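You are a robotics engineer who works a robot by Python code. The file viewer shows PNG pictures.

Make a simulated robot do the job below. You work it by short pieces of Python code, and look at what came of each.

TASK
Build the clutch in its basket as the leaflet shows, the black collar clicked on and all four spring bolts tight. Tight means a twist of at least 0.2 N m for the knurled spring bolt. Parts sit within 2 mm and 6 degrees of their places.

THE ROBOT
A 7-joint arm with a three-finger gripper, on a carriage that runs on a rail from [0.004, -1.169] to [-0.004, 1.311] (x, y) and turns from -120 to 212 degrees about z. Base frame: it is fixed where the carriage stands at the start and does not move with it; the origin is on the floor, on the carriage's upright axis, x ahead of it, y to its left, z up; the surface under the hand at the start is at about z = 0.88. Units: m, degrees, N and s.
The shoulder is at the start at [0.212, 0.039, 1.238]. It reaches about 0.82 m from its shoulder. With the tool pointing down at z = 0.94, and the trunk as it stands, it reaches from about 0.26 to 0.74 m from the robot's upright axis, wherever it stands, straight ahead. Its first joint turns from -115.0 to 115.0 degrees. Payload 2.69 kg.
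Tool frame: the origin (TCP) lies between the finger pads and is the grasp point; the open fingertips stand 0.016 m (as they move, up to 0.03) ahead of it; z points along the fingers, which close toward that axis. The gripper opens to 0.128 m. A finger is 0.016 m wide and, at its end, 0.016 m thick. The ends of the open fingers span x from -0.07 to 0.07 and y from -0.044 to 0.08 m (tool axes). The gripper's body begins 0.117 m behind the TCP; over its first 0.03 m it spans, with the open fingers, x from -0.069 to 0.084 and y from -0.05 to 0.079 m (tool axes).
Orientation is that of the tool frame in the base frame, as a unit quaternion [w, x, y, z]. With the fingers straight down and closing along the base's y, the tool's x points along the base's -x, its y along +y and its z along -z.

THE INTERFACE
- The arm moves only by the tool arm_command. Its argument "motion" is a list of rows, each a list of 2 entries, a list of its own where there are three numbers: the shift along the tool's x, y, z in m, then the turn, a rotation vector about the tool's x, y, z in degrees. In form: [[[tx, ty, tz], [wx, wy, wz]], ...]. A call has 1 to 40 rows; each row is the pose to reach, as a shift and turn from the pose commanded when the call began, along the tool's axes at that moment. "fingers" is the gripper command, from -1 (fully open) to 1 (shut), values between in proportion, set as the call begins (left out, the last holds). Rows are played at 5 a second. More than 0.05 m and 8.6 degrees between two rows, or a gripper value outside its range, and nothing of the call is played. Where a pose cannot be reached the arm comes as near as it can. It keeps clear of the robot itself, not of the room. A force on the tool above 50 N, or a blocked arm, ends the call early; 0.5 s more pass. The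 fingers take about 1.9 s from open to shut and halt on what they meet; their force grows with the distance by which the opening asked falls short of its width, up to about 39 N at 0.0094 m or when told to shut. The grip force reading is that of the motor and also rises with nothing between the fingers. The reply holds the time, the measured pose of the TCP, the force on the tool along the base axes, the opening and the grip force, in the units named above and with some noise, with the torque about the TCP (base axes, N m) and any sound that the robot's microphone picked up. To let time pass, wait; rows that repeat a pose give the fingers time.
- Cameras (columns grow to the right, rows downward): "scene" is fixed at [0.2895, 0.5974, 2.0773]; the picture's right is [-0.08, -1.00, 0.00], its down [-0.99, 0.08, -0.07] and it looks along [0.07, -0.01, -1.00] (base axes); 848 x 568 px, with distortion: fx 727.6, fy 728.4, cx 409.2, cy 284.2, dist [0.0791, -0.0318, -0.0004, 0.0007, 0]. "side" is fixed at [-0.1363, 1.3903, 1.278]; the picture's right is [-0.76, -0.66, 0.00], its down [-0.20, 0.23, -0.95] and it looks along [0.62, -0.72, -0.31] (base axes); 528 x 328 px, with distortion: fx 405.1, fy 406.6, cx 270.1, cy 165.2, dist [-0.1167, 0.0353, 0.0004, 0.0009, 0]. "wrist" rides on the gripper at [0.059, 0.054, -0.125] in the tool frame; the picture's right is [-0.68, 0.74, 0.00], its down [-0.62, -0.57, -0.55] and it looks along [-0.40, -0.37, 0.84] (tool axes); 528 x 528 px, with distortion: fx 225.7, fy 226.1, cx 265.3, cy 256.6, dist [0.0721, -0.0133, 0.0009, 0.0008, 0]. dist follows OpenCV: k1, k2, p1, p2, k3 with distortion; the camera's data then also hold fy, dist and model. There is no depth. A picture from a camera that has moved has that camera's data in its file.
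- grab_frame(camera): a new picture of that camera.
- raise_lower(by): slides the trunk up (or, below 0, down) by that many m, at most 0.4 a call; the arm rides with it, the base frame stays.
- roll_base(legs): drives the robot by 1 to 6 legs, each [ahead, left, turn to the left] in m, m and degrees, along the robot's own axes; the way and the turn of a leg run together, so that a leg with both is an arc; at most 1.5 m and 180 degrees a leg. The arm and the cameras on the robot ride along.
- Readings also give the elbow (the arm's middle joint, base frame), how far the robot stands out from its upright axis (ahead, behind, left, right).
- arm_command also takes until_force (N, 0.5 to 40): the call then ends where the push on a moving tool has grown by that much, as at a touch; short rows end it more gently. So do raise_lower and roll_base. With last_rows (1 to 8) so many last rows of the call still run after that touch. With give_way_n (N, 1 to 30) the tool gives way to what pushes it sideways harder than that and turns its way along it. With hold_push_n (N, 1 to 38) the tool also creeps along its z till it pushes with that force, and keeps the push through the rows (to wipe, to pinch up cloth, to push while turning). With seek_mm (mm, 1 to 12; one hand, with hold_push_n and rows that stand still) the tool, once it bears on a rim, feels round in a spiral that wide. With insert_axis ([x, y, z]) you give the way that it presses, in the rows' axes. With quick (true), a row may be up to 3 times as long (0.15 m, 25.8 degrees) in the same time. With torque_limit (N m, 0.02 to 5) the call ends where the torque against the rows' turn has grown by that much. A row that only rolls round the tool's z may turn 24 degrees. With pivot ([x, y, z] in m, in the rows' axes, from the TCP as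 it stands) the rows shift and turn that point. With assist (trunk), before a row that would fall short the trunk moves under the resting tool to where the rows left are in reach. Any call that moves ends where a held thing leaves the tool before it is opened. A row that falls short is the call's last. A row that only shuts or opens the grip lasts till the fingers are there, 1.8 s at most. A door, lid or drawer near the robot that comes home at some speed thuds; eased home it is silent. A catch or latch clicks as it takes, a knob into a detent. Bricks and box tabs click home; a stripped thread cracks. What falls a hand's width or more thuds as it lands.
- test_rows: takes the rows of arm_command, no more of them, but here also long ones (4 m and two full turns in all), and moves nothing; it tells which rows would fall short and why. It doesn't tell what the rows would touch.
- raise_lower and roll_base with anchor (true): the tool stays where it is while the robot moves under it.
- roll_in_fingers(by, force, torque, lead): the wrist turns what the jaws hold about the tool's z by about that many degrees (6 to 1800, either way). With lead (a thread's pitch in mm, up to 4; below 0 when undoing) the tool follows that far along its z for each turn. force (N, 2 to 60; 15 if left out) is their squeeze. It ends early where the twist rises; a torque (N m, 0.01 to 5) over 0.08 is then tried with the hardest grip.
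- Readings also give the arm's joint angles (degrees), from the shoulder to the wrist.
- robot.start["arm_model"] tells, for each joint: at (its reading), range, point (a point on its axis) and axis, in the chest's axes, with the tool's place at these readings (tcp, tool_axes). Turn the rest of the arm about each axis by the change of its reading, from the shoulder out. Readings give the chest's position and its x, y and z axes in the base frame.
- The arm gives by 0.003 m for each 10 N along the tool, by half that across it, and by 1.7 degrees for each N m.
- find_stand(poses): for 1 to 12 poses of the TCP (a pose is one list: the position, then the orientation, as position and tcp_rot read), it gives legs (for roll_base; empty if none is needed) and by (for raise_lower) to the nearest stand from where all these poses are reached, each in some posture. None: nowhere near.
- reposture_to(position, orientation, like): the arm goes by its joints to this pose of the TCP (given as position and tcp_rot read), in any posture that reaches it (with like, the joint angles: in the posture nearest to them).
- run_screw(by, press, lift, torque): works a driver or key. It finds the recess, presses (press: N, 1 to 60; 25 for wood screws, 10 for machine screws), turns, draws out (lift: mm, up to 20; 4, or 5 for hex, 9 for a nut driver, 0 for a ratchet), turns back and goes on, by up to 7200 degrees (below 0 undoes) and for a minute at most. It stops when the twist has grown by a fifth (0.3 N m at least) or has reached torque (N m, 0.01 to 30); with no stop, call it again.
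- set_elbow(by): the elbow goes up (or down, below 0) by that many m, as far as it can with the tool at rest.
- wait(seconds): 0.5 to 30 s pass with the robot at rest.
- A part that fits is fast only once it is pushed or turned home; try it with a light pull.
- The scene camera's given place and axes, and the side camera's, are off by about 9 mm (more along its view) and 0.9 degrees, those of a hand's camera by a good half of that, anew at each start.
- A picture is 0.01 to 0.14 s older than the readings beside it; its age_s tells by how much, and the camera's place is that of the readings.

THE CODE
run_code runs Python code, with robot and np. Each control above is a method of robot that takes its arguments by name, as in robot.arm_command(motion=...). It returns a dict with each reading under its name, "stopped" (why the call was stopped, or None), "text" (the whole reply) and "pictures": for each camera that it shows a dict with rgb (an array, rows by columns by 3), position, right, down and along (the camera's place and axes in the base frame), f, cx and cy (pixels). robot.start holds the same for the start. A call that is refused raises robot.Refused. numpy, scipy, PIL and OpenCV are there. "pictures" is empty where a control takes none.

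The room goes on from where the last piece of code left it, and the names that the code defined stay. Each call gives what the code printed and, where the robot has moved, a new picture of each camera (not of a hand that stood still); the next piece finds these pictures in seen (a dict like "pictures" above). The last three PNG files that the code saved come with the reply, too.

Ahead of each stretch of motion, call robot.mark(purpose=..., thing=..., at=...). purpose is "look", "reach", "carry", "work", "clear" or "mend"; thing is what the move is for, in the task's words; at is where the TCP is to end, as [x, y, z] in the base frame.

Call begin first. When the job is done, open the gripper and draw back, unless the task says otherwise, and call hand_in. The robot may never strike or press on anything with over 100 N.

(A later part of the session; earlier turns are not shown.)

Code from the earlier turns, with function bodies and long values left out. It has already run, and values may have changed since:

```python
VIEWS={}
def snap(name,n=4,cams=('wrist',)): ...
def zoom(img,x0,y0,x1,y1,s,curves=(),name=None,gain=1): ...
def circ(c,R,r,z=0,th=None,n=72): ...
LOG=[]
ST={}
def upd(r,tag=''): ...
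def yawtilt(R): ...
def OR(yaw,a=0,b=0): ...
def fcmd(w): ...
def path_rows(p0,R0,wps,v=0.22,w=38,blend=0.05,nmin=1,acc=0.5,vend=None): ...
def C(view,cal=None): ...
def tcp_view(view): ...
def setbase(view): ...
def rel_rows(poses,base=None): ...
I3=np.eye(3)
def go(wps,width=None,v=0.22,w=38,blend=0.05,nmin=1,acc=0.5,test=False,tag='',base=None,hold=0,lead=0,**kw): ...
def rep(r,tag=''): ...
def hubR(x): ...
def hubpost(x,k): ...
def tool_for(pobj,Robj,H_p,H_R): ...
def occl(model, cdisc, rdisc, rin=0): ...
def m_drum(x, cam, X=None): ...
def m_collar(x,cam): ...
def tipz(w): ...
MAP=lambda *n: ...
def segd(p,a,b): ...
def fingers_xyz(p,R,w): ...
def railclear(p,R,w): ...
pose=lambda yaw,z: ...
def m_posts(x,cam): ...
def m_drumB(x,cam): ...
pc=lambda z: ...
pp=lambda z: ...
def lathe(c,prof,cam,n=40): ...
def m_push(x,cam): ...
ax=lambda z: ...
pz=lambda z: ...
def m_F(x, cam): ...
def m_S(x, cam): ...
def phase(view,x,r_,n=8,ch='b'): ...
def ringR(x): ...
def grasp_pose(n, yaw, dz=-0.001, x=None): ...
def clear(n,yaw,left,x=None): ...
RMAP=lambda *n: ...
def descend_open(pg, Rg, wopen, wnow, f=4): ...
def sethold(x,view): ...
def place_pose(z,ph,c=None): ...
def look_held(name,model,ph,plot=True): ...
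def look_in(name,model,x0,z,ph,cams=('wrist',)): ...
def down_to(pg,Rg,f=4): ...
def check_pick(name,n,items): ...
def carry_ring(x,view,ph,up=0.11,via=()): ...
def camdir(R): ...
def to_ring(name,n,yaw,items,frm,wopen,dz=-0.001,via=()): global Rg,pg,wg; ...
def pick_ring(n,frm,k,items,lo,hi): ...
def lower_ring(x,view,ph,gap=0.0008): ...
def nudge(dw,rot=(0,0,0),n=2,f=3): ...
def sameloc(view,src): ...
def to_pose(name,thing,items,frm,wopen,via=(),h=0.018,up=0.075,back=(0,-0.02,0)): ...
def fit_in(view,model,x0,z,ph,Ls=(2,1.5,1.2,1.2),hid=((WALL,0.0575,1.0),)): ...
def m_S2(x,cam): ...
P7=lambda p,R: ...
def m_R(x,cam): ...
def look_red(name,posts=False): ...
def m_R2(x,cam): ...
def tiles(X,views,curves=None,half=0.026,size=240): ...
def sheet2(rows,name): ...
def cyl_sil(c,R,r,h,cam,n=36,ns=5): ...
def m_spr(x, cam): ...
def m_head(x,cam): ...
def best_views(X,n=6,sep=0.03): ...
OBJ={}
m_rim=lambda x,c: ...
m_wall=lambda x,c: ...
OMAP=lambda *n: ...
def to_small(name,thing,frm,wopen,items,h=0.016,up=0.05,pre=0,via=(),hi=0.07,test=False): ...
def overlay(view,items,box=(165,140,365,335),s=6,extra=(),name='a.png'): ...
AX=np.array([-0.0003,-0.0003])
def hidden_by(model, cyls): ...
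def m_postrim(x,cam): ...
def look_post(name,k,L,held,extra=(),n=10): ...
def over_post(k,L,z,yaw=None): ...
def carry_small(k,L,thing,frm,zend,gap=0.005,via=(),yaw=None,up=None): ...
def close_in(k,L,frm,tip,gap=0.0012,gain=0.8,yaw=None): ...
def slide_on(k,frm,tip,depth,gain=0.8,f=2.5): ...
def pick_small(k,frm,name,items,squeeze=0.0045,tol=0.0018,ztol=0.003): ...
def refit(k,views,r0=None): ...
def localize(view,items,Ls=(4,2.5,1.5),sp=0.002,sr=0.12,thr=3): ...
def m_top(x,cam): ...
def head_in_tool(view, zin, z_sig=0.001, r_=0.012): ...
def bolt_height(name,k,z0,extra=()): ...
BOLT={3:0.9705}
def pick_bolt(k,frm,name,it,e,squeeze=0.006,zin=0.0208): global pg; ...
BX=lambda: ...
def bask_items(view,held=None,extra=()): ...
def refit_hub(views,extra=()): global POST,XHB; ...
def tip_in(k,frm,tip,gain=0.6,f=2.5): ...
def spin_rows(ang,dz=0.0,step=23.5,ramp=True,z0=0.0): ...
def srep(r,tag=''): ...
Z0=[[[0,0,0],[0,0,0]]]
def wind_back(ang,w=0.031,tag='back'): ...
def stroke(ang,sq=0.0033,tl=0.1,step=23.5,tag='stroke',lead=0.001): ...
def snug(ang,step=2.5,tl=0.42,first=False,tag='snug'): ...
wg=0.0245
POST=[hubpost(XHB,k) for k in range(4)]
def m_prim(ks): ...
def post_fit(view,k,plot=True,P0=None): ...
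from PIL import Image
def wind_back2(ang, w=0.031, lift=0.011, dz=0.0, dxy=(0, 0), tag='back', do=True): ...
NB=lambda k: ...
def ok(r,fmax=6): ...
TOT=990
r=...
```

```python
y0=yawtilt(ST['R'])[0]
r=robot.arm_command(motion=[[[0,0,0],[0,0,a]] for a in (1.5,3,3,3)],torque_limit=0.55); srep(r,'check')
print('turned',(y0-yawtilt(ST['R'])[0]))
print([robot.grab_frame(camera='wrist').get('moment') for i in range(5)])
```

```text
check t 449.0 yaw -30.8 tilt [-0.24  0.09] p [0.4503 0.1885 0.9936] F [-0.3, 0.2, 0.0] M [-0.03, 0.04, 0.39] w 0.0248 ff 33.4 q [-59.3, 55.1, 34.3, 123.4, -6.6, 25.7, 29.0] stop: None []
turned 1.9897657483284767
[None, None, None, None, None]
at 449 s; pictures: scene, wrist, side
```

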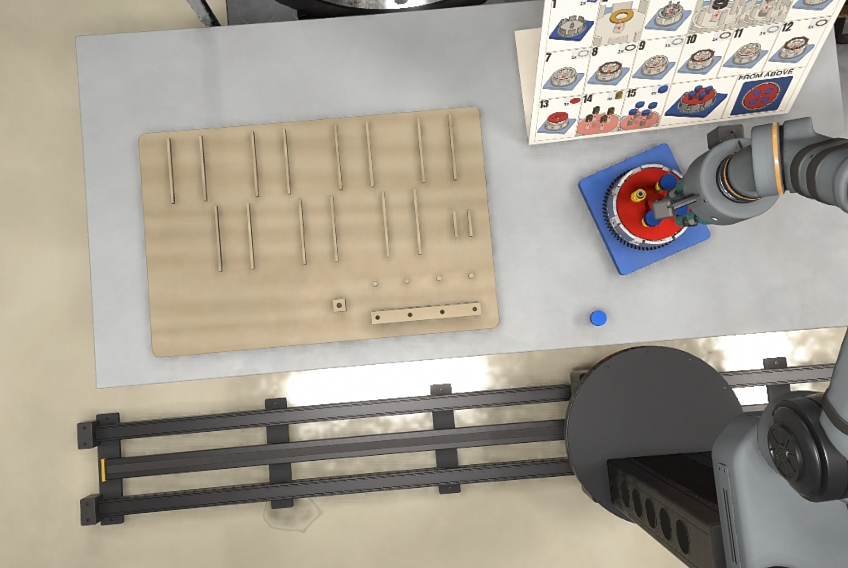

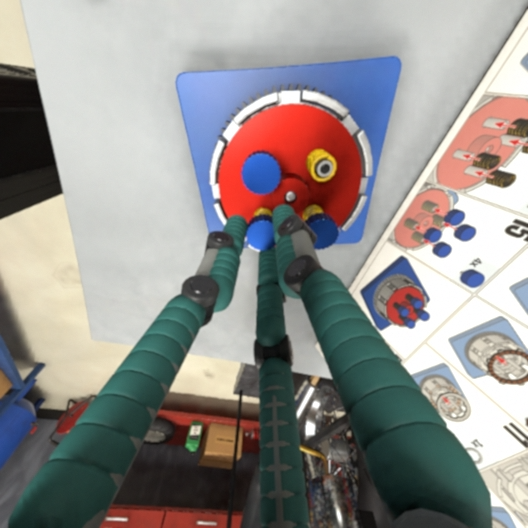

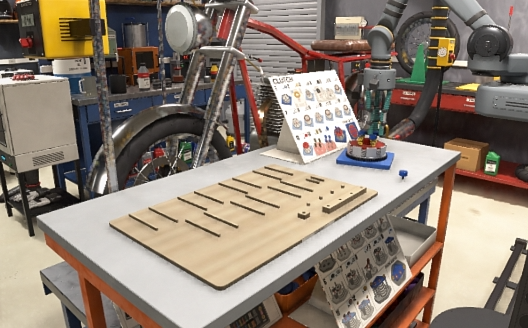

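```python
BOLT[2]=.9703
snap('v133',12,('wrist','scene'))
for i,l in enumerate(LOG[-60:]):
    rr=l[1]
    print(i,l[0],rr.get('time'),rr.get('moment'),rr.get('width'),(str(rr.get('stopped')) or '')[:150],[k for k in rr if k not in LOG[-1][1]])
```

```text
0  224.2 [0.03, 0.03, -0.04] 0.0167 stopped in row 12: the force on the tool changed by as much as was asked; the commanded pose now lies on the row's line, as far along as the tool got ['stopped in row 12']
1 grip 224.7 [-0.02, 0.0, -0.01] 0.0261 None []
2  227.4 [-0.05, -0.03, -0.02] 0.0276 None []
3  228.9 [0.01, -0.01, 0.0] 0.0276 None []
4 grip 229.7 [-0.01, 0.01, 0.0] 0.0172 None []
5  232.3 [0.02, 0.0, 0.02] 0.0172 None []
6  233.5 [-0.01, -0.02, 0.03] 0.0172 None []
7  236.8 [0.0, 0.0, 0.0] 0.0172 stopped in row 12: the force on the tool changed by as much as was asked; the commanded pose now lies on the row's line, as far along as the tool got ['stopped in row 12']
8 grip 237.3 [-0.02, -0.01, 0.0] 0.0261 None []
9  240.8 [0.02, 0.0, 0.0] 0.0268 None []
10  242.1 [-0.01, -0.01, 0.01] 0.0268 None []
11 grip 242.9 [-0.02, 0.0, -0.02] 0.0166 None []
12  246.6 [-0.02, -0.03, 0.03] 0.0166 None []
13  247.7 [-0.02, 0.03, 0.0] 0.0166 None []
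14  251.0 [-0.01, -0.03, 0.01] 0.0166 stopped in row 12: the force on the tool changed by as much as was asked; the commanded pose now lies on the row's line, as far along as the tool got ['stopped in row 12']
15 grip 251.5 [0.01, -0.03, 0.0] 0.0262 None []
16  252.4 [0.01, -0.01, 0.0] 0.0262 None []
17  255.7 [0.02, -0.01, 0.0] 0.034 None []
18  257.4 [-0.03, -0.02, -0.03] 0.034 None []
19 grip 258.2 [0.04, -0.01, -0.03] 0.0243 None []
20  261.9 [0.03, 0.0, 0.02] 0.0243 None []
21  262.8 [0.01, -0.01, 0.02] 0.0243 None []
22  266.1 [0.05, 0.0, 0.03] 0.0243 stopped in row 13: the force on the tool changed by as much as was asked; the commanded pose now lies on the row's line, as far along as the tool got ['stopped in row 13']
23  304.1 [-0.02, -0.02, -0.03] 0.0372 None ['fingers rolled', 'strokes']
24  336.6 [0.01, -0.01, 0.01] 0.0372 the twist at the wrist rose to the torque asked for ['fingers rolled', 'strokes']
25  340.3 [-0.01, 0.01, 0.0] 0.0346 None []
26  341.7 [0.0, 0.03, -0.02] 0.0346 None []
27 grip 342.5 [-0.03, -0.02, -0.02] 0.0245 None []
28  346.4 [0.03, 0.01, 0.02] 0.0245 None []
29  347.5 [-0.03, 0.01, -0.03] 0.0245 None []
30  350.4 [0.03, 0.0, -0.01] 0.0245 stopped in row 11: the force on the tool changed by as much as was asked; the commanded pose now lies on the row's line, as far along as the tool got ['stopped in row 11']
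31 stroke1 353.5 [0.08, 0.01, 0.03] 0.0245 None []
32 back 357.3 [-0.01, -0.03, 0.01] 0.0307 None []
33 stroke2 361.0 [-0.04, 0.04, 0.03] 0.0251 None []
34 back 364.7 [-0.03, 0.02, 0.01] 0.0314 None []
35 stroke3 369.7 [-0.03, 0.0, 0.0] 0.0247 None []
36 back 373.4 [-0.04, -0.02, -0.02] 0.0312 None []
37 stroke4 378.0 [0.0, 0.01, -0.11] 0.0248 stopped in row 13: the torque grew by the amount asked; the commanded pose is now the measured one ['stopped in row 13']
38 snug 379.8 [0.0, -0.03, 0.06] 0.0248 None []
39 snug 388.1 [0.03, -0.01, 0.2] 0.0246 None []
40 snug 390.2 [0.0, 0.03, -0.03] 0.0249 stopped in row 8: the torque grew by the amount asked; the commanded pose is now the measured one ['stopped in row 8']
41 check 390.9 [0.06, -0.02, 0.36] 0.0249 None []
42 off 392.6 [-0.02, 0.02, -0.01] 0.0334 None []
43 roll 400.6 [0.0, -0.01, -0.01] 0.0334 None []
44  404.7 [0.02, 0.03, 0.0] 0.0334 None []
45  406.0 [0.02, 0.0, -0.01] 0.0334 None []
46 grip 406.8 [0.03, 0.01, -0.02] 0.0249 None []
47  411.5 [-0.01, 0.02, 0.0] 0.0249 None []
48  412.5 [0.02, -0.04, -0.01] 0.0249 None []
49  415.1 [0.0, 0.08, -0.02] 0.0249 stopped in row 10: the force on the tool changed by as much as was asked; the commanded pose now lies on the row's line, as far along as the tool got ['stopped in row 10']
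50 s1 417.9 [0.02, -0.02, 0.02] 0.0249 None []
51 back 421.7 [0.03, 0.02, -0.02] 0.0307 None []
52 s2 425.3 [0.0, 0.03, 0.01] 0.0248 None []
53 back 429.2 [0.0, -0.01, 0.02] 0.0314 None []
54 s3 432.4 [-0.02, 0.02, 0.04] 0.0248 None []
55 back 436.3 [0.01, 0.02, -0.02] 0.0313 None []
56 s4 439.7 [-0.02, 0.01, 0.06] 0.0249 None []
57 back 443.6 [-0.01, -0.02, 0.0] 0.0304 None []
58 s5 448.2 [-0.01, -0.03, -0.09] 0.0248 stopped in row 19: the torque grew by the amount asked; the commanded pose is now the measured one ['stopped in row 19']
59 check 449.0 [-0.03, 0.04, 0.39] 0.0248 None []
at 449 s; pictures: none, as the robot has not moved
```

```python
v='v133_wrist'
ex=[(POST[2][:2],0.013,0.958,0.9704)]
localize(v,bask_items(v,None,())); p,R=tcp_view(v); print(p,yawtilt(R))
x=refit_hub([v])
c=C(v); zoom(VIEWS[v]['rgb'],290,135,350,195,16,[c.proj(np.concatenate([circ(POST[0],I3,rr,n=32)[0] for rr in (0.0052,0.0028)]))],name='a.png')
print(OBJ['b4'], wg)
```

```text
loc v133_wrist mm [ 0.06 -0.41 -0.98] deg [ 0.04 -0.23  0.  ] n 169 med 0.2
[0.4504 0.188  0.9926] [-30.82    -0.4711   0.0503]
  med|res| [('v133_w', 0, 12, 0.05)]
hub moved mm [ 1.02 -0.47] deg 2.85
[0.2956 0.3058 0.899  0.0111 0.0044 0.0118 0.0113] 0.0245
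at 449 s; pictures: a.png
```

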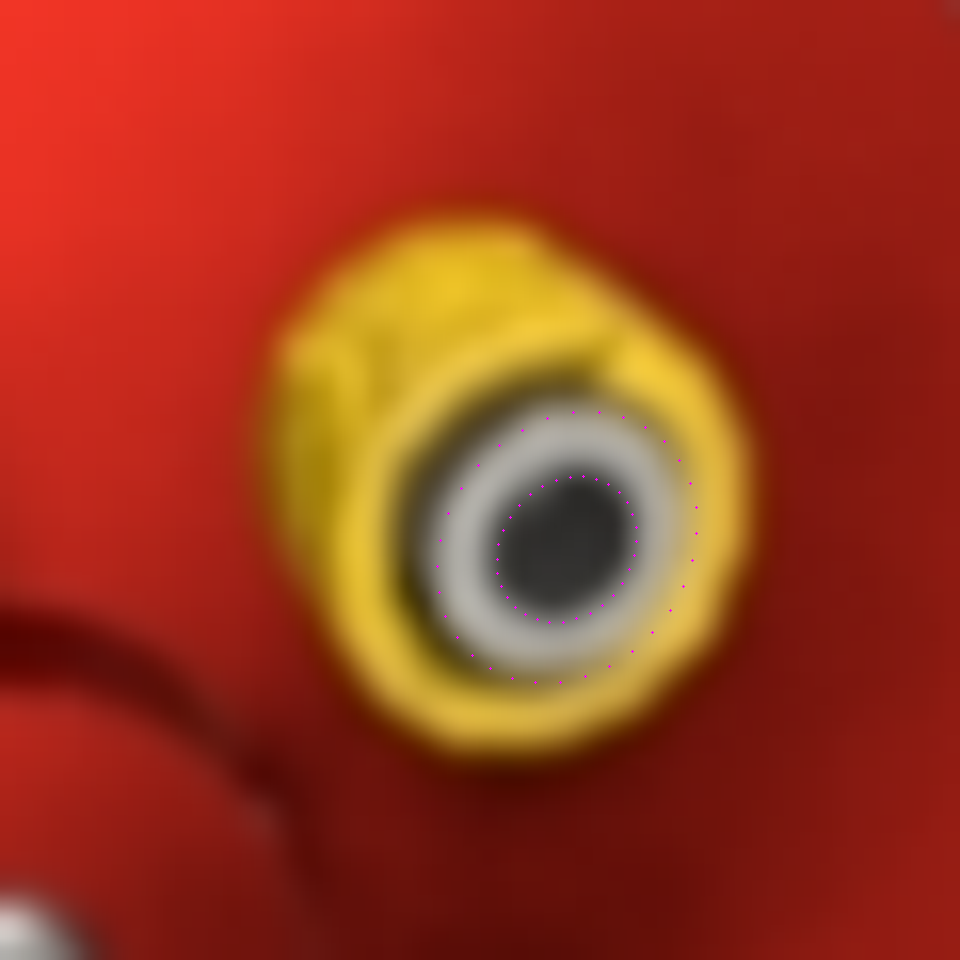

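```python
POST[0]=POST[0]+np.array([-0.0002,0.00015,0])
top=0.9005; Rg=OR(65); pg=np.r_[OBJ['b4'][:2],top-0.0085+tipz(0.0245)]-Rg@np.r_[AX,0]
setbase('v133_wrist'); p0,R0=ST['p'].copy(),ST['R'].copy()
wps=[(p0+[0,0,0.045],R0),(np.r_[pg[:2]+0.25*(p0-pg)[:2],1.035],OR(42)),(pg+[0,0,0.06],Rg),(pg+[0,0,0.016],Rg)]
t=go(wps,blend=[0.03,0.1,0.04],test=True,base=(p0,R0))
print(pg)
```

```text
NOT MOVED 17 every row is in reach
[0.2952 0.3056 0.9209]
at 449 s; pictures: scene, wrist, side
```

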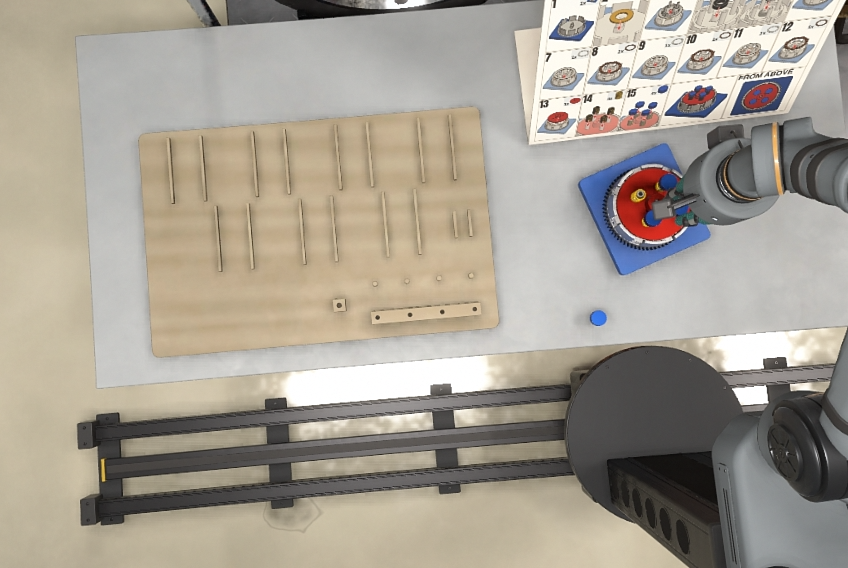

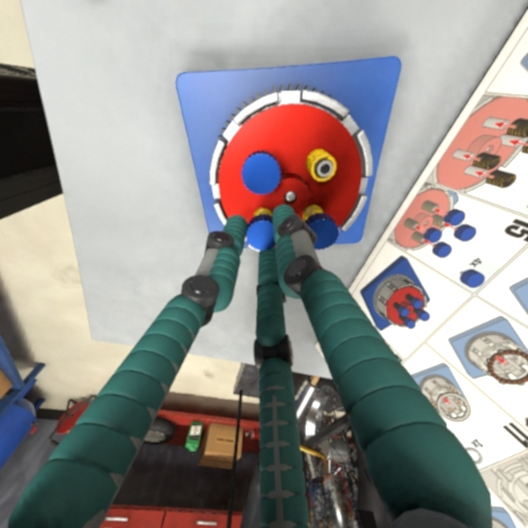

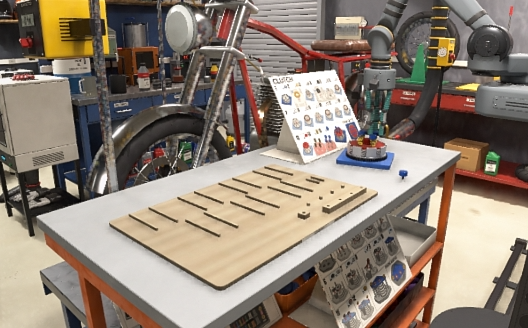

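```python
robot.mark(purpose='clear',thing='knurled spring bolt',at=(p0+[0,0,0.014]).tolist())
r=robot.arm_command(motion=Z0+[[[0,0,-0.005],[0,0,-1]],[[0,0,-0.014],[0,0,-1]]],fingers=fcmd(0.034)); srep(r,'off')
if ok(r,3):
    robot.mark(purpose='reach',thing='knurled spring bolt',at=pg.tolist())
    r=go(wps,blend=[0.03,0.1,0.04],base=(p0+[0,0,0.014],R0))
    snap('v134',10,('wrist','scene')); p,R=tcp_view('v134_wrist')
    it,e=head_in_tool('v134_wrist',p[2]-0.001-top)
```

```text
off t 450.5 yaw -30.5 tilt [-0.12  0.07] p [0.4503 0.1884 1.0077] F [0.5, -0.3, -0.3] M [-0.01, 0.0, 0.0] w 0.0337 ff 0.0 q [-58.8, 54.5, 31.8, 123.5, -7.3, 28.6, 28.0] stop: None []
 t 454.4 pos [0.2932 0.3058 0.9416] cam-tcp [0.2924 0.3045 0.94  ] yaw/tilt [65.5   0.29  0.09] F [0.3, -0.5, -0.4] M [-0.01, 0.01, 0.05] w 0.0337 ff 0.1 stop: 
    ["joints allow a turn about the tool's z of: [220.0, -300.0]", 'stops so far: 1, the hardest at 62 N']
    err mm [-2.8 -1.2  3.1] deg [-0.09  0.29  0.5 ] q [-90.9, 64.3, 41.1, 134.6, -2.4, 5.4, -38.7] rows 17
head in tool mm [-1.37 -1.14 38.5 ] r 11.97 | world shift to centre [1.2  0.63]
at 454 s; pictures: scene, wrist, side, a.png
```

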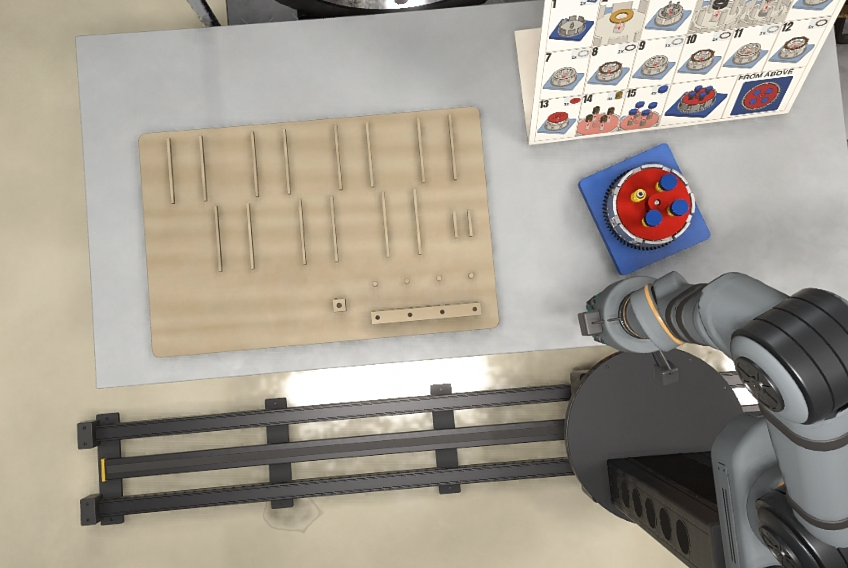

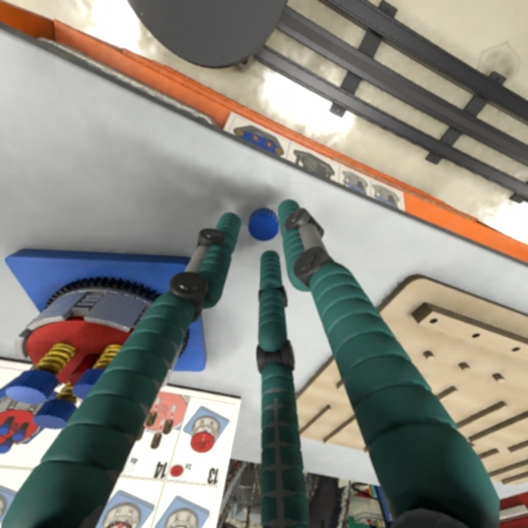

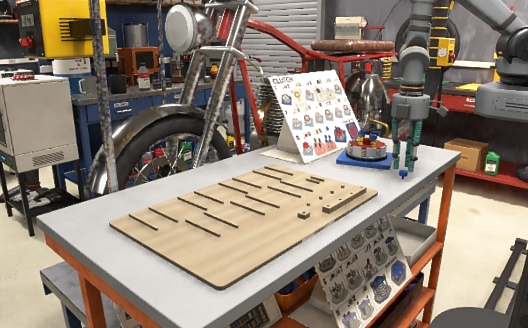

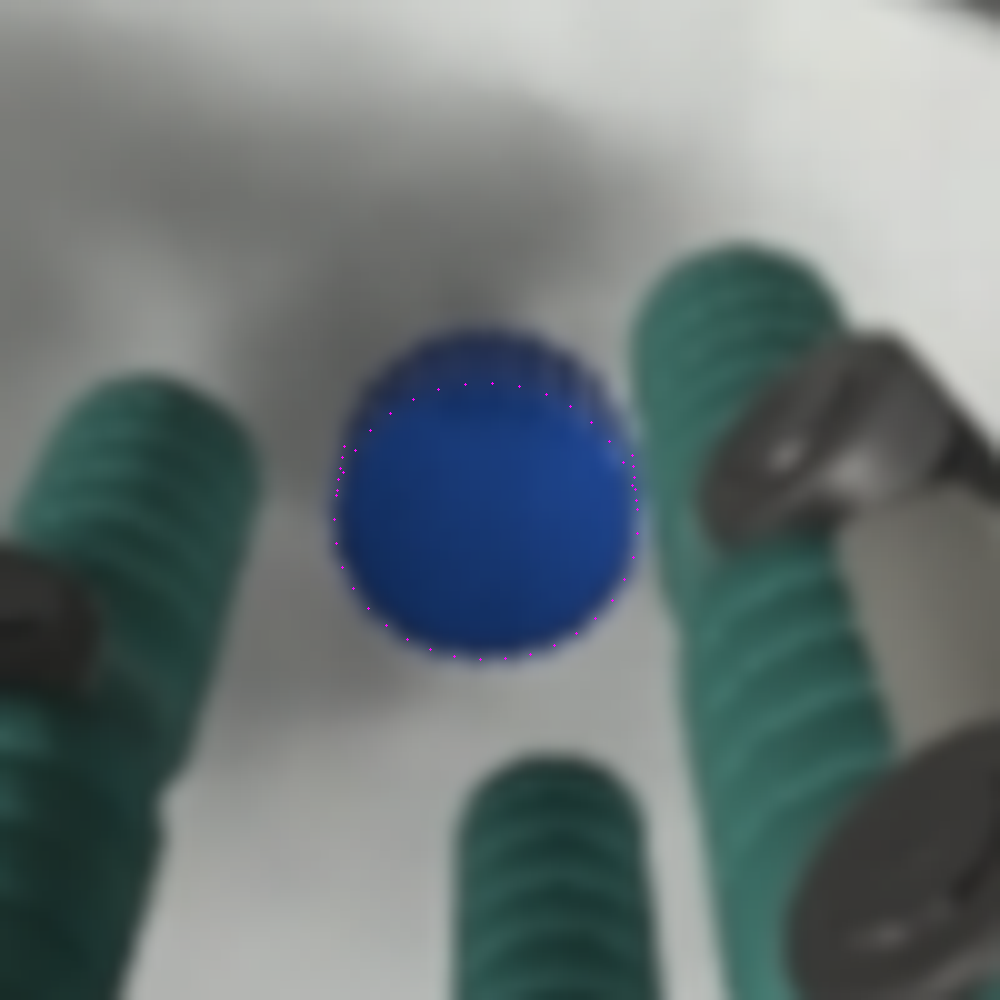

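```python
OBJ['b4']=np.array(OBJ['b4']); OBJ['b4'][2]=top
zt=pick_bolt('b4','v134_wrist','v135',it,e)
print(zt)
```

```text
t 455.7 pos [0.2946 0.3062 0.9235] cam-tcp [0.2946 0.3049 0.9218] yaw/tilt [65.3   0.37  0.15] F [-0.3, -0.1, -0.4] M [-0.01, 0.03, 0.0] w 0.0337 ff 0.0 stop: 
    ["joints allow a turn about the tool's z of: [360.0, -290.0]", 'stops so far: 1, the hardest at 62 N']
head in tool mm [-0.59  0.44 20.41] r 11.92 | world shift to centre [-0.55  0.57]
grip t 456.5 pos [0.2947 0.3062 0.9235] cam-tcp [0.2948 0.3049 0.9219] yaw/tilt [65.29  0.36  0.14] F [0.3, -0.1, -0.3] M [-0.02, 0.02, 0.02] w 0.025 ff 19.8 stop: 
    ['mean force: [0.07, -0.18, 0.13]', "joints allow a turn about the tool's z of: [220.0, -300.0]", 'stops so far: 1, the hardest at 62 N']
head in tool mm [-0.    0.19 20.43] r 11.99 | world shift to centre [-0.57 -0.07]
head top depth if on axis 0.0214 across mm 0.16
0.021432503016758166
at 457 s; pictures: scene, wrist, side, a.png
```

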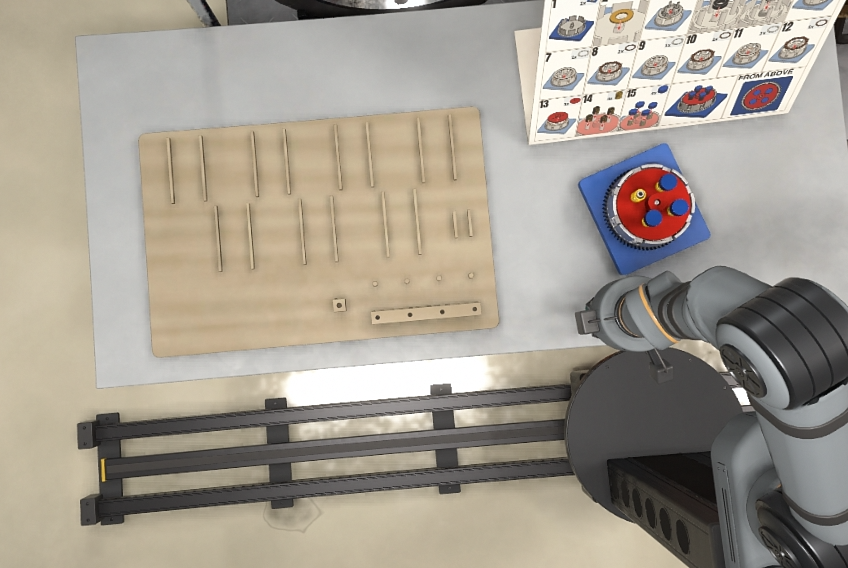

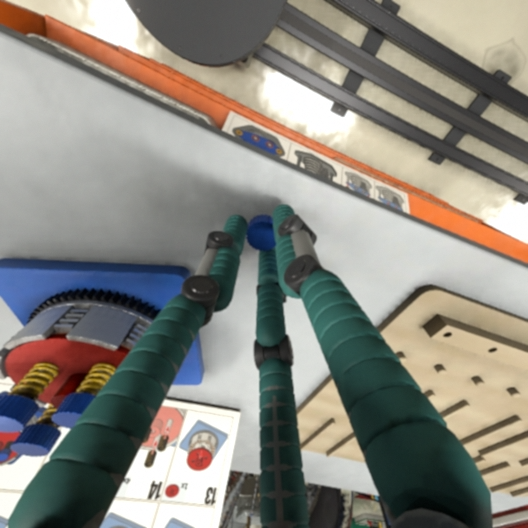

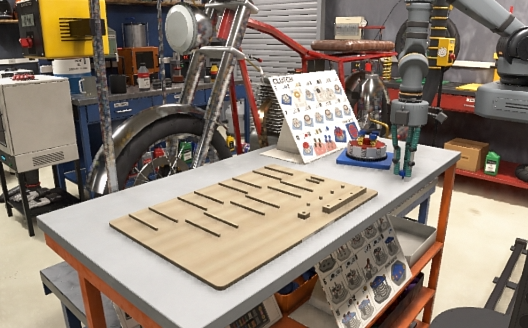

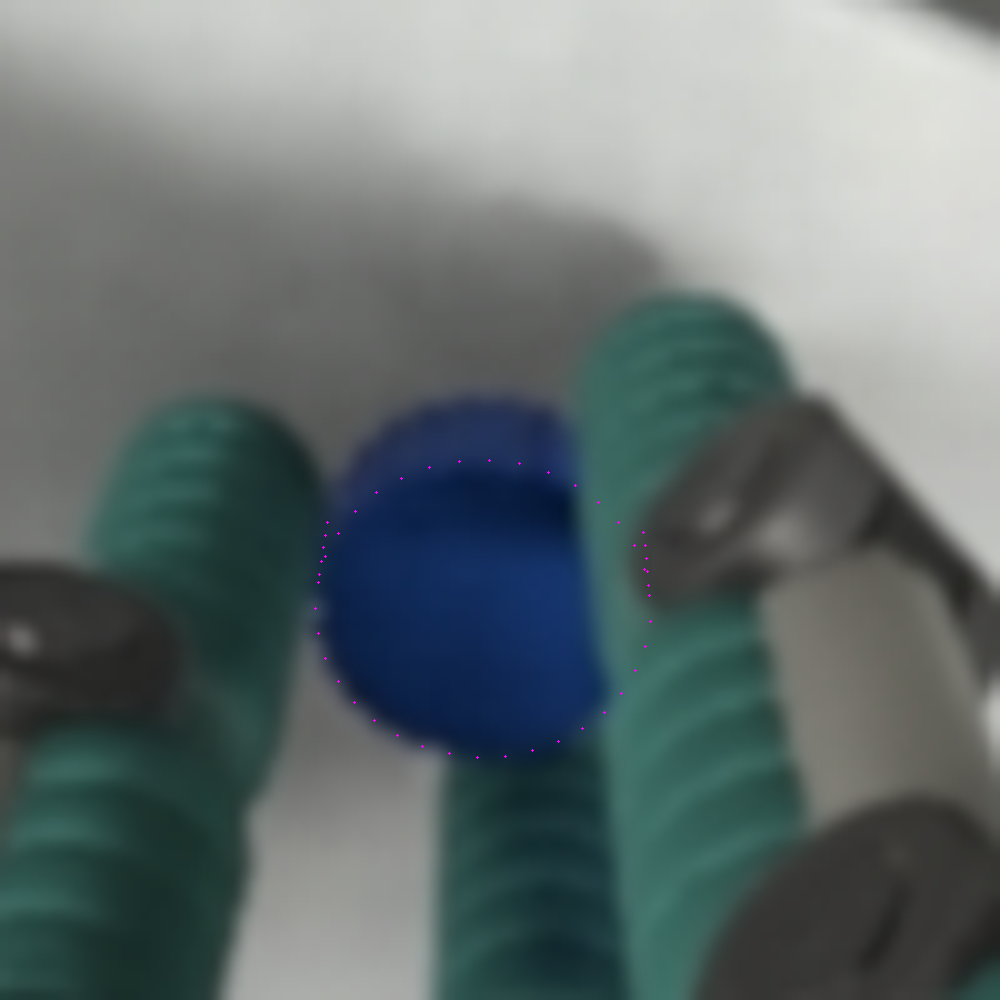

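```python
LB=zt+.0243; HB=(.013,zt,zt+.0125)
setbase('v135_wrist')
for yaw in (156,150):
    p1,R1=over_post(0,LB,POST[0][2]+0.006,yaw); zc=p1[2]+0.03
    via=[(np.array([0.37,0.278,1.045]),OR(65+(yaw-65)*0.6))]
    wps=[(np.r_[ST['p'][:2],1.0],ST['R'])]+via+[(np.r_[p1[:2],zc],R1),(p1,R1)]
    rows=path_rows(ST['p'],ST['R'],wps,0.22,38,[0.05,0.1,0.022],1,0.4)
    print(yaw,len(rows),robot.test_rows(motion=rows)['text'])
    p2=over_post(0,LB,0.9465,yaw)[0]
    more=rel_rows([(p2,OR(yaw-a)) for a in (0,60,120,180,247.5,180,120,60,0)])
    print(robot.test_rows(motion=rows+more)['text'])
```

```text
156 17 every row is in reach
every row is in reach
150 17 every row is in reach
every row is in reach
at 457 s; pictures: scene, wrist, side
```

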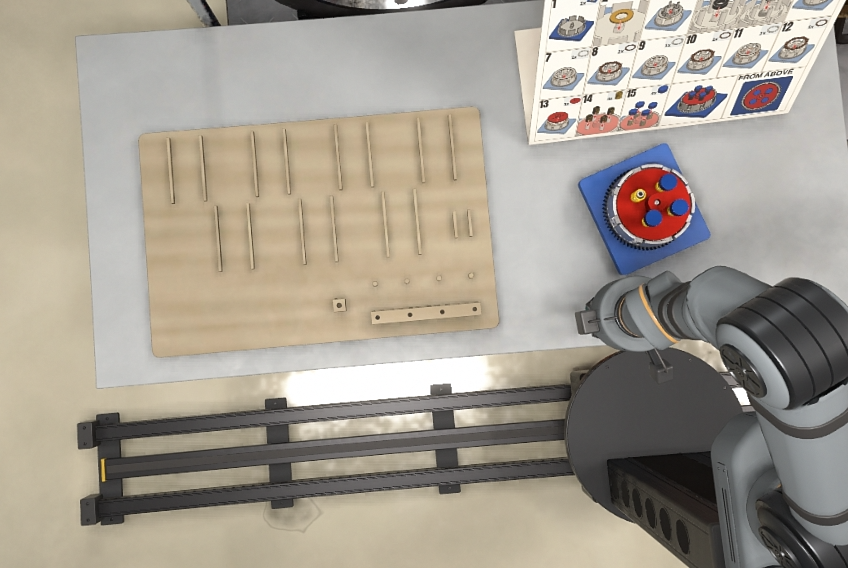

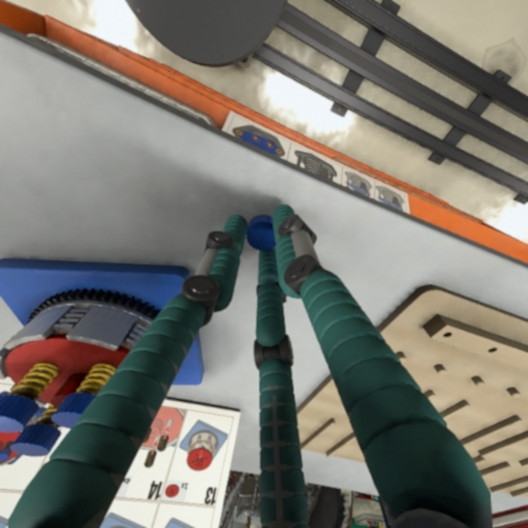

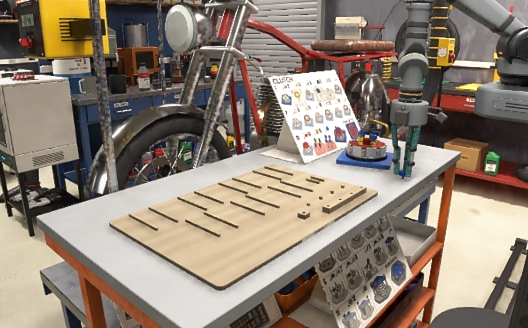

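```python
YW=155
r=carry_small(0,LB,'knurled spring bolt','v135_wrist',0.9495,gap=.006,via=[(np.array([0.37,0.278,1.045]),OR(65+(YW-65)*0.6))],up=1.0,yaw=YW)
tip=look_post('v136',0,LB,HB)
Image.open('a.png').save('b.png')
x=post_fit('v136_wrist',0); print('direct',np.round((tip-x)*1000,2))
```

```text
t 460.4 pos [0.4772 0.2413 1.0122] cam-tcp [0.4765 0.24   1.0119] yaw/tilt [154.78   0.22   0.2 ] F [-0.1, 0.4, -0.9] M [0.02, -0.02, 0.02] w 0.025 ff 20.2 stop: 
    ["joints allow a turn about the tool's z of: [330.0, -30.0]", 'stops so far: 1, the hardest at 62 N']
    err mm [-1.4  0.2  1.6] deg [-0.2   0.22 -0.22] q [-53.3, 38.5, 33.8, 116.2, -9.2, 34.8, -148.4] rows 17
loc v136_wrist mm [ 2.   -0.28 -1.89] deg [ 0.45 -0.04  0.08] n 156 med 0.2
tcp [0.4785 0.2397 1.01  ] [154.87   0.19  -0.25] | end off post mm [0.45 0.16 5.71]
direct [0.2  1.04 5.71]
at 460 s; pictures: scene, wrist, side, b.png, a.png
```

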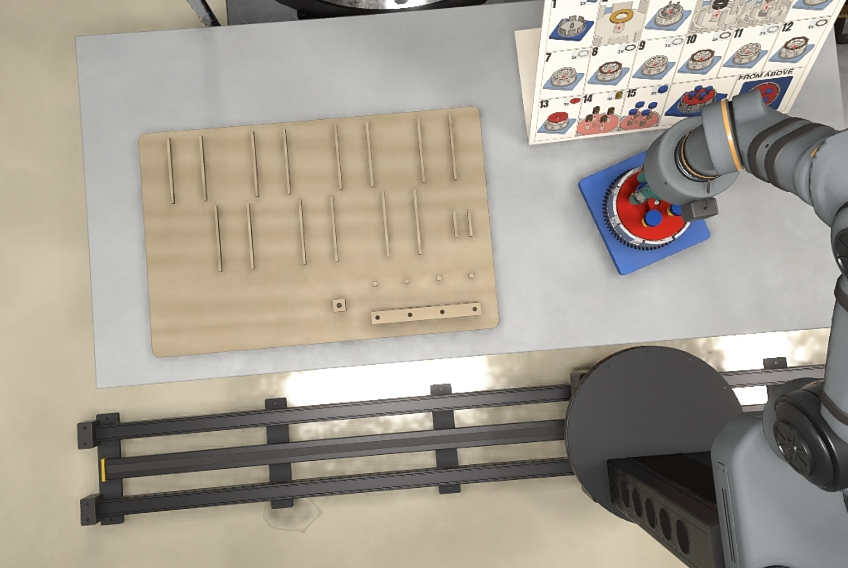

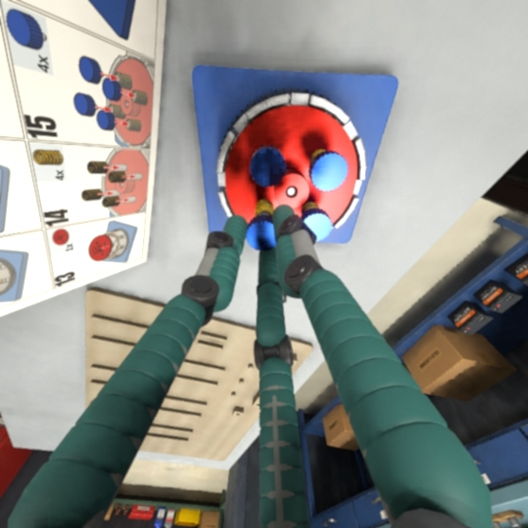

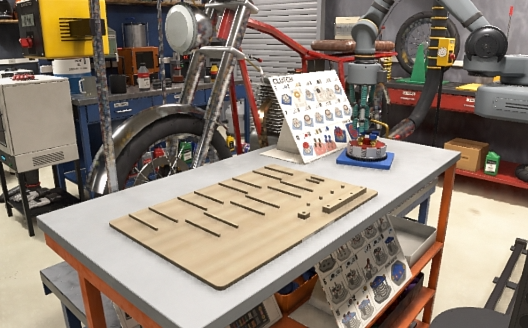

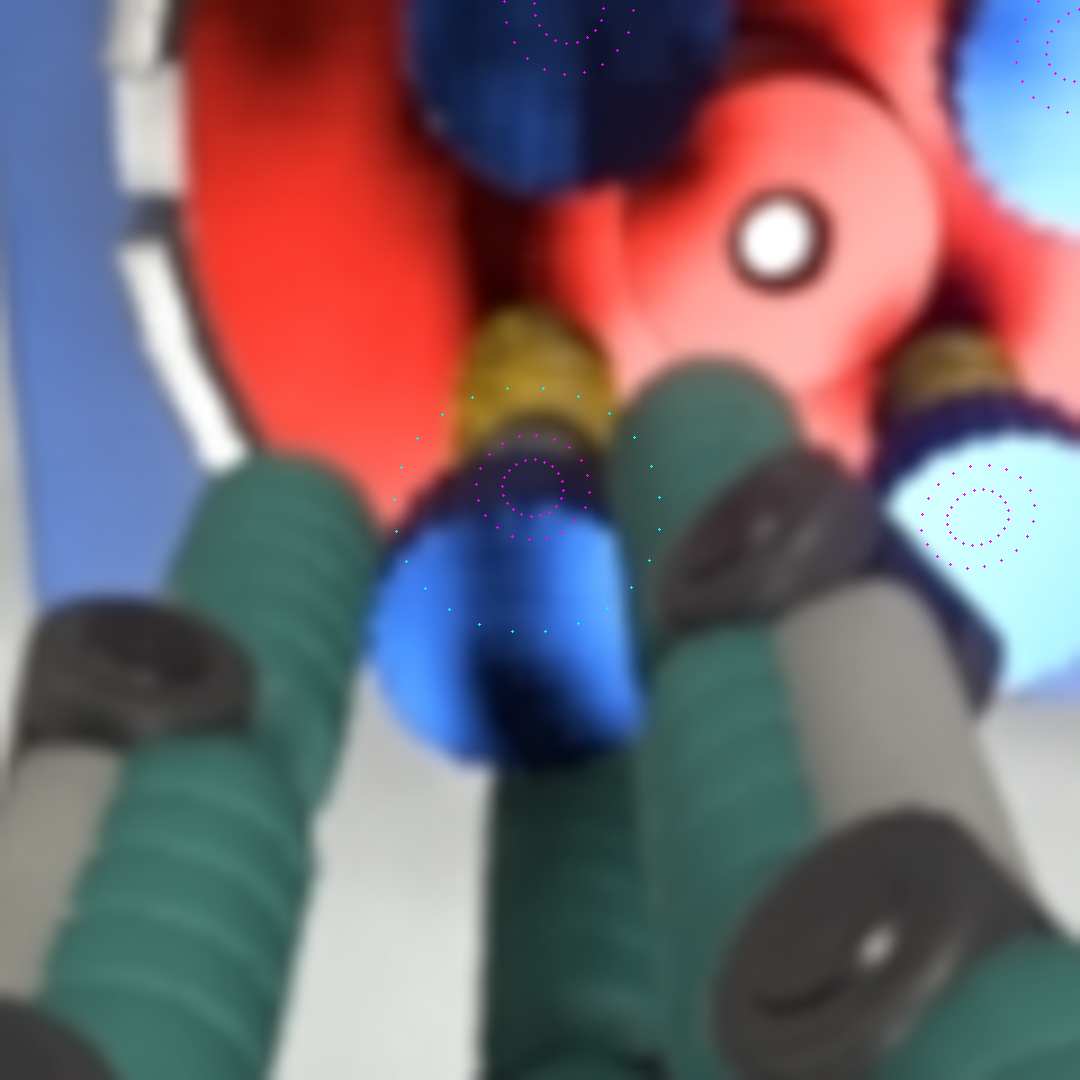

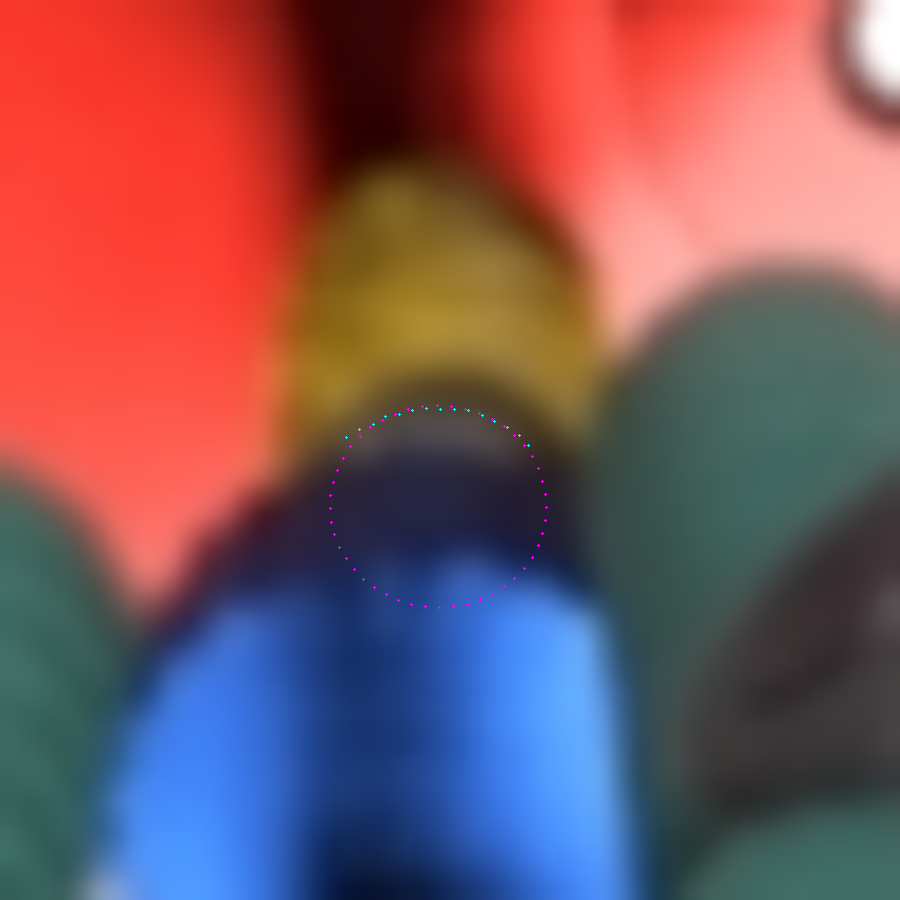

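```python
setbase('v136_wrist'); e=-np.array([0.00035,0.00055])*0.6; p0,R0=ST['p'].copy(),ST['R'].copy(); h=0.0057; z0=ST['pm'][2]
ds=np.r_[0.0022,0.0042,h+np.array([0,0.001,0.0025,0.0045,0.0065,0.0078,0.0086,0.0093,0.010,0.0107])]
r=robot.arm_command(motion=rel_rows([(p0+np.r_[e,-d],R0) for d in ds]),until_force=2.5); upd(r); rep(r)
print('sank',1000*(z0-ST['pm'][2]))
tip=look_post('v137',0,LB,HB)
```

```text
t 463.6 pos [0.4762 0.24   0.997 ] cam-tcp [0.4767 0.2409 0.9944] yaw/tilt [154.72   0.12   0.17] F [-0.1, -0.4, 0.5] M [-0.03, -0.04, 0.01] w 0.025 ff 20.0 stop: stopped in row 12: the force on the tool changed by as much 
    ["joints allow a turn about the tool's z of: [330.0, -30.0]", 'stops so far: 1, the hardest at 62 N']
sank 15.199999999999992
loc v137_wrist mm [ 1.75 -1.53 -0.69] deg [ 0.39 -0.04  0.06] n 156 med 0.21
tcp [0.4785 0.2394 0.9937] [154.78   0.08  -0.23] | end off post mm [  0.48  -0.21 -10.6 ]
at 464 s; pictures: scene, wrist, side, a.png
```

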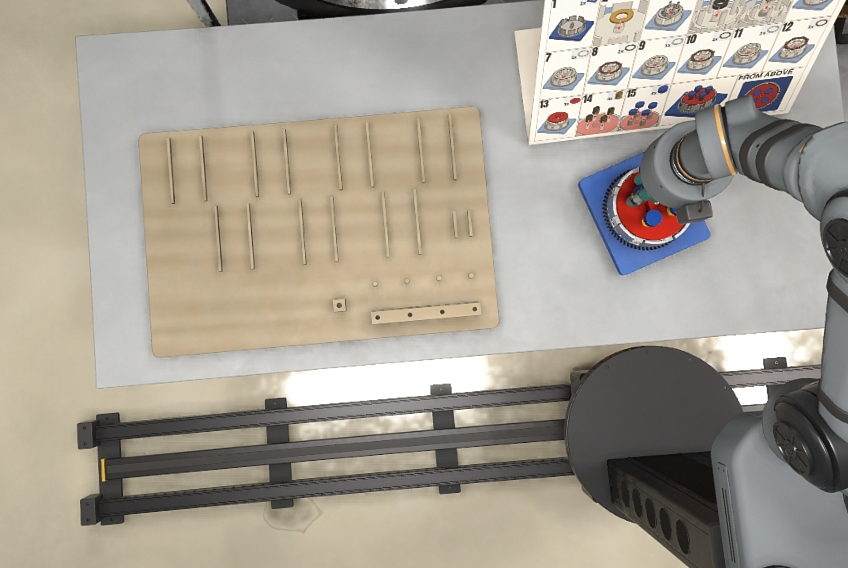

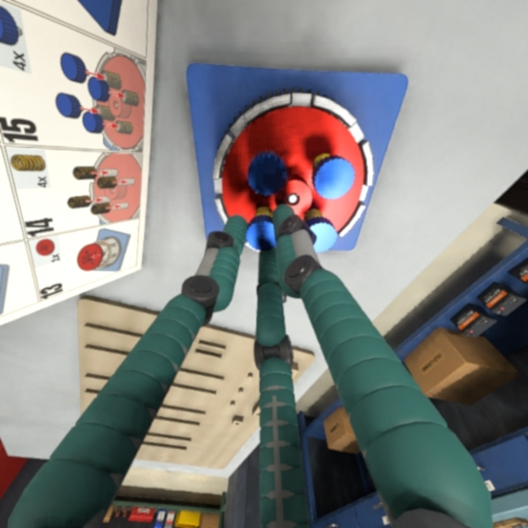

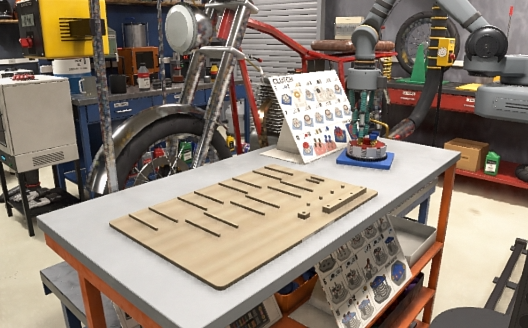

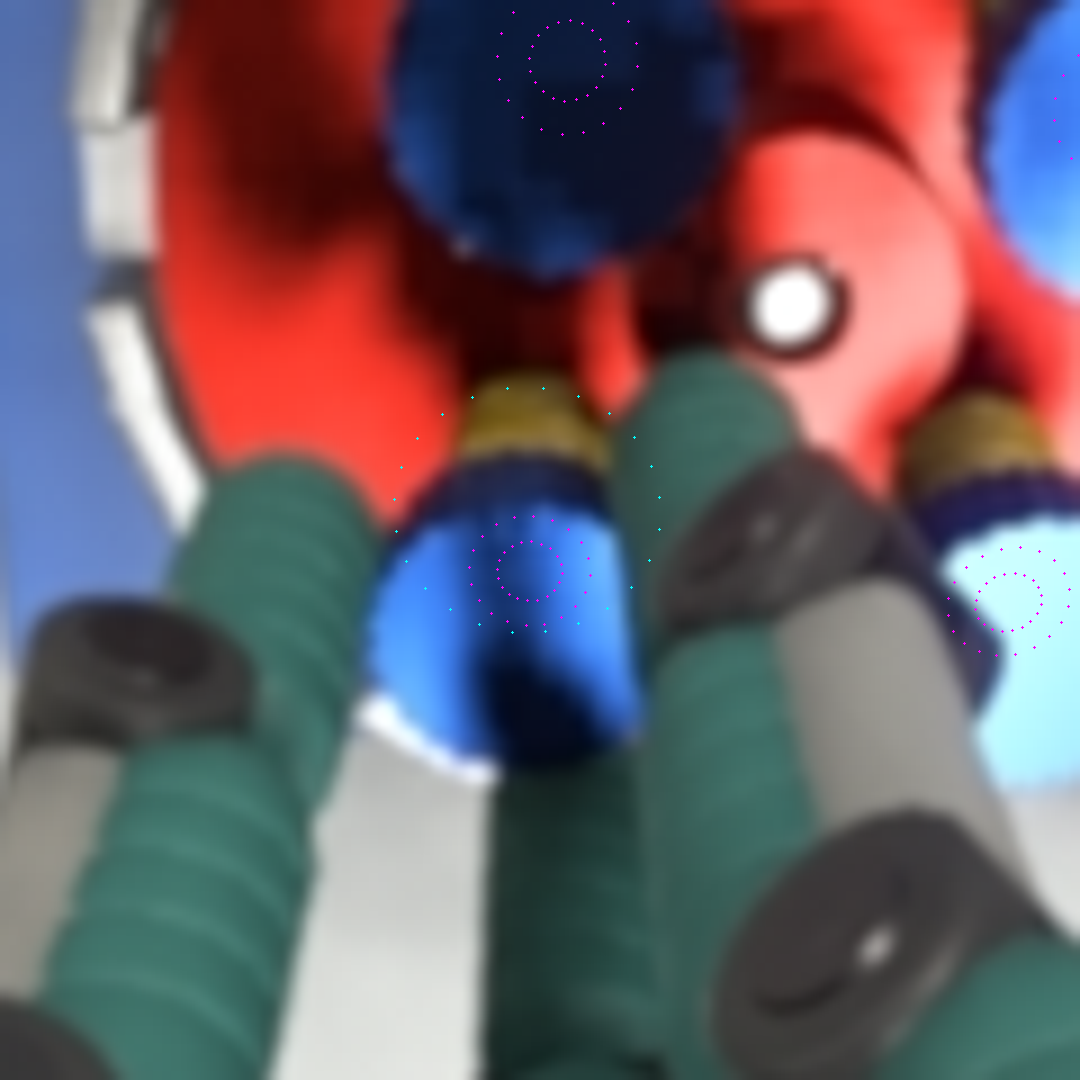

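```python
robot.mark(purpose='work',thing='knurled spring bolt',at=(ST['pm']-[0,0,0.003]).tolist())
r=robot.arm_command(motion=spin_rows(247.5,0.0009),torque_limit=0.12); srep(r,'s1')
TOT=0
if ok(r):
    TOT=247.5
    x=bolt_height('v138',0,0.9728,extra=NB(0))
    if np.hypot(*(x[:2]-POST[0][:2]))<0.002:
        r=wind_back2(247.5)
        x=bolt_height('v139',0,0.9728,extra=NB(0))
```

```text
s1 t 466.6 yaw -92.4 tilt [-0.04  0.3 ] p [0.4772 0.2406 0.9942] F [0.7, 0.0, -0.1] M [0.09, -0.02, 0.03] w 0.025 ff 19.9 q [-78.4, 70.1, 43.5, 99.7, -11.2, 42.8, 90.1] stop: None []
loc v138_wrist mm [ 1.68  0.27 -1.97] deg [-0.02  0.02  0.03] n 126 med 0.2
tcp [0.4789 0.2408 0.9922] [-92.4   -0.01   0.33] axis off post mm [0.79 0.25] | head top z 0.9707 off [ 0.01 -0.02] in tool z 0.0215
back t 470.4 yaw 155.1 tilt [0.17 0.13] p [0.477  0.2411 0.9938] F [0.9, -0.4, 0.3] M [0.07, -0.05, -0.01] w 0.0308 ff 0.0 q [-52.4, 37.4, 36.3, 117.0, -8.4, 31.1, -147.3] stop: None []
loc v139_wrist mm [ 1.54 -1.39 -1.04] deg [ 0.23 -0.02 -0.01] n 157 med 0.21
tcp [0.4785 0.2398 0.9928] [155.13   0.15  -0.1 ] axis off post mm [0.52 0.03] | head top z 0.9703 off [0.36 0.01] in tool z 0.0225
at 470 s; pictures: scene, wrist, side, a.png
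```

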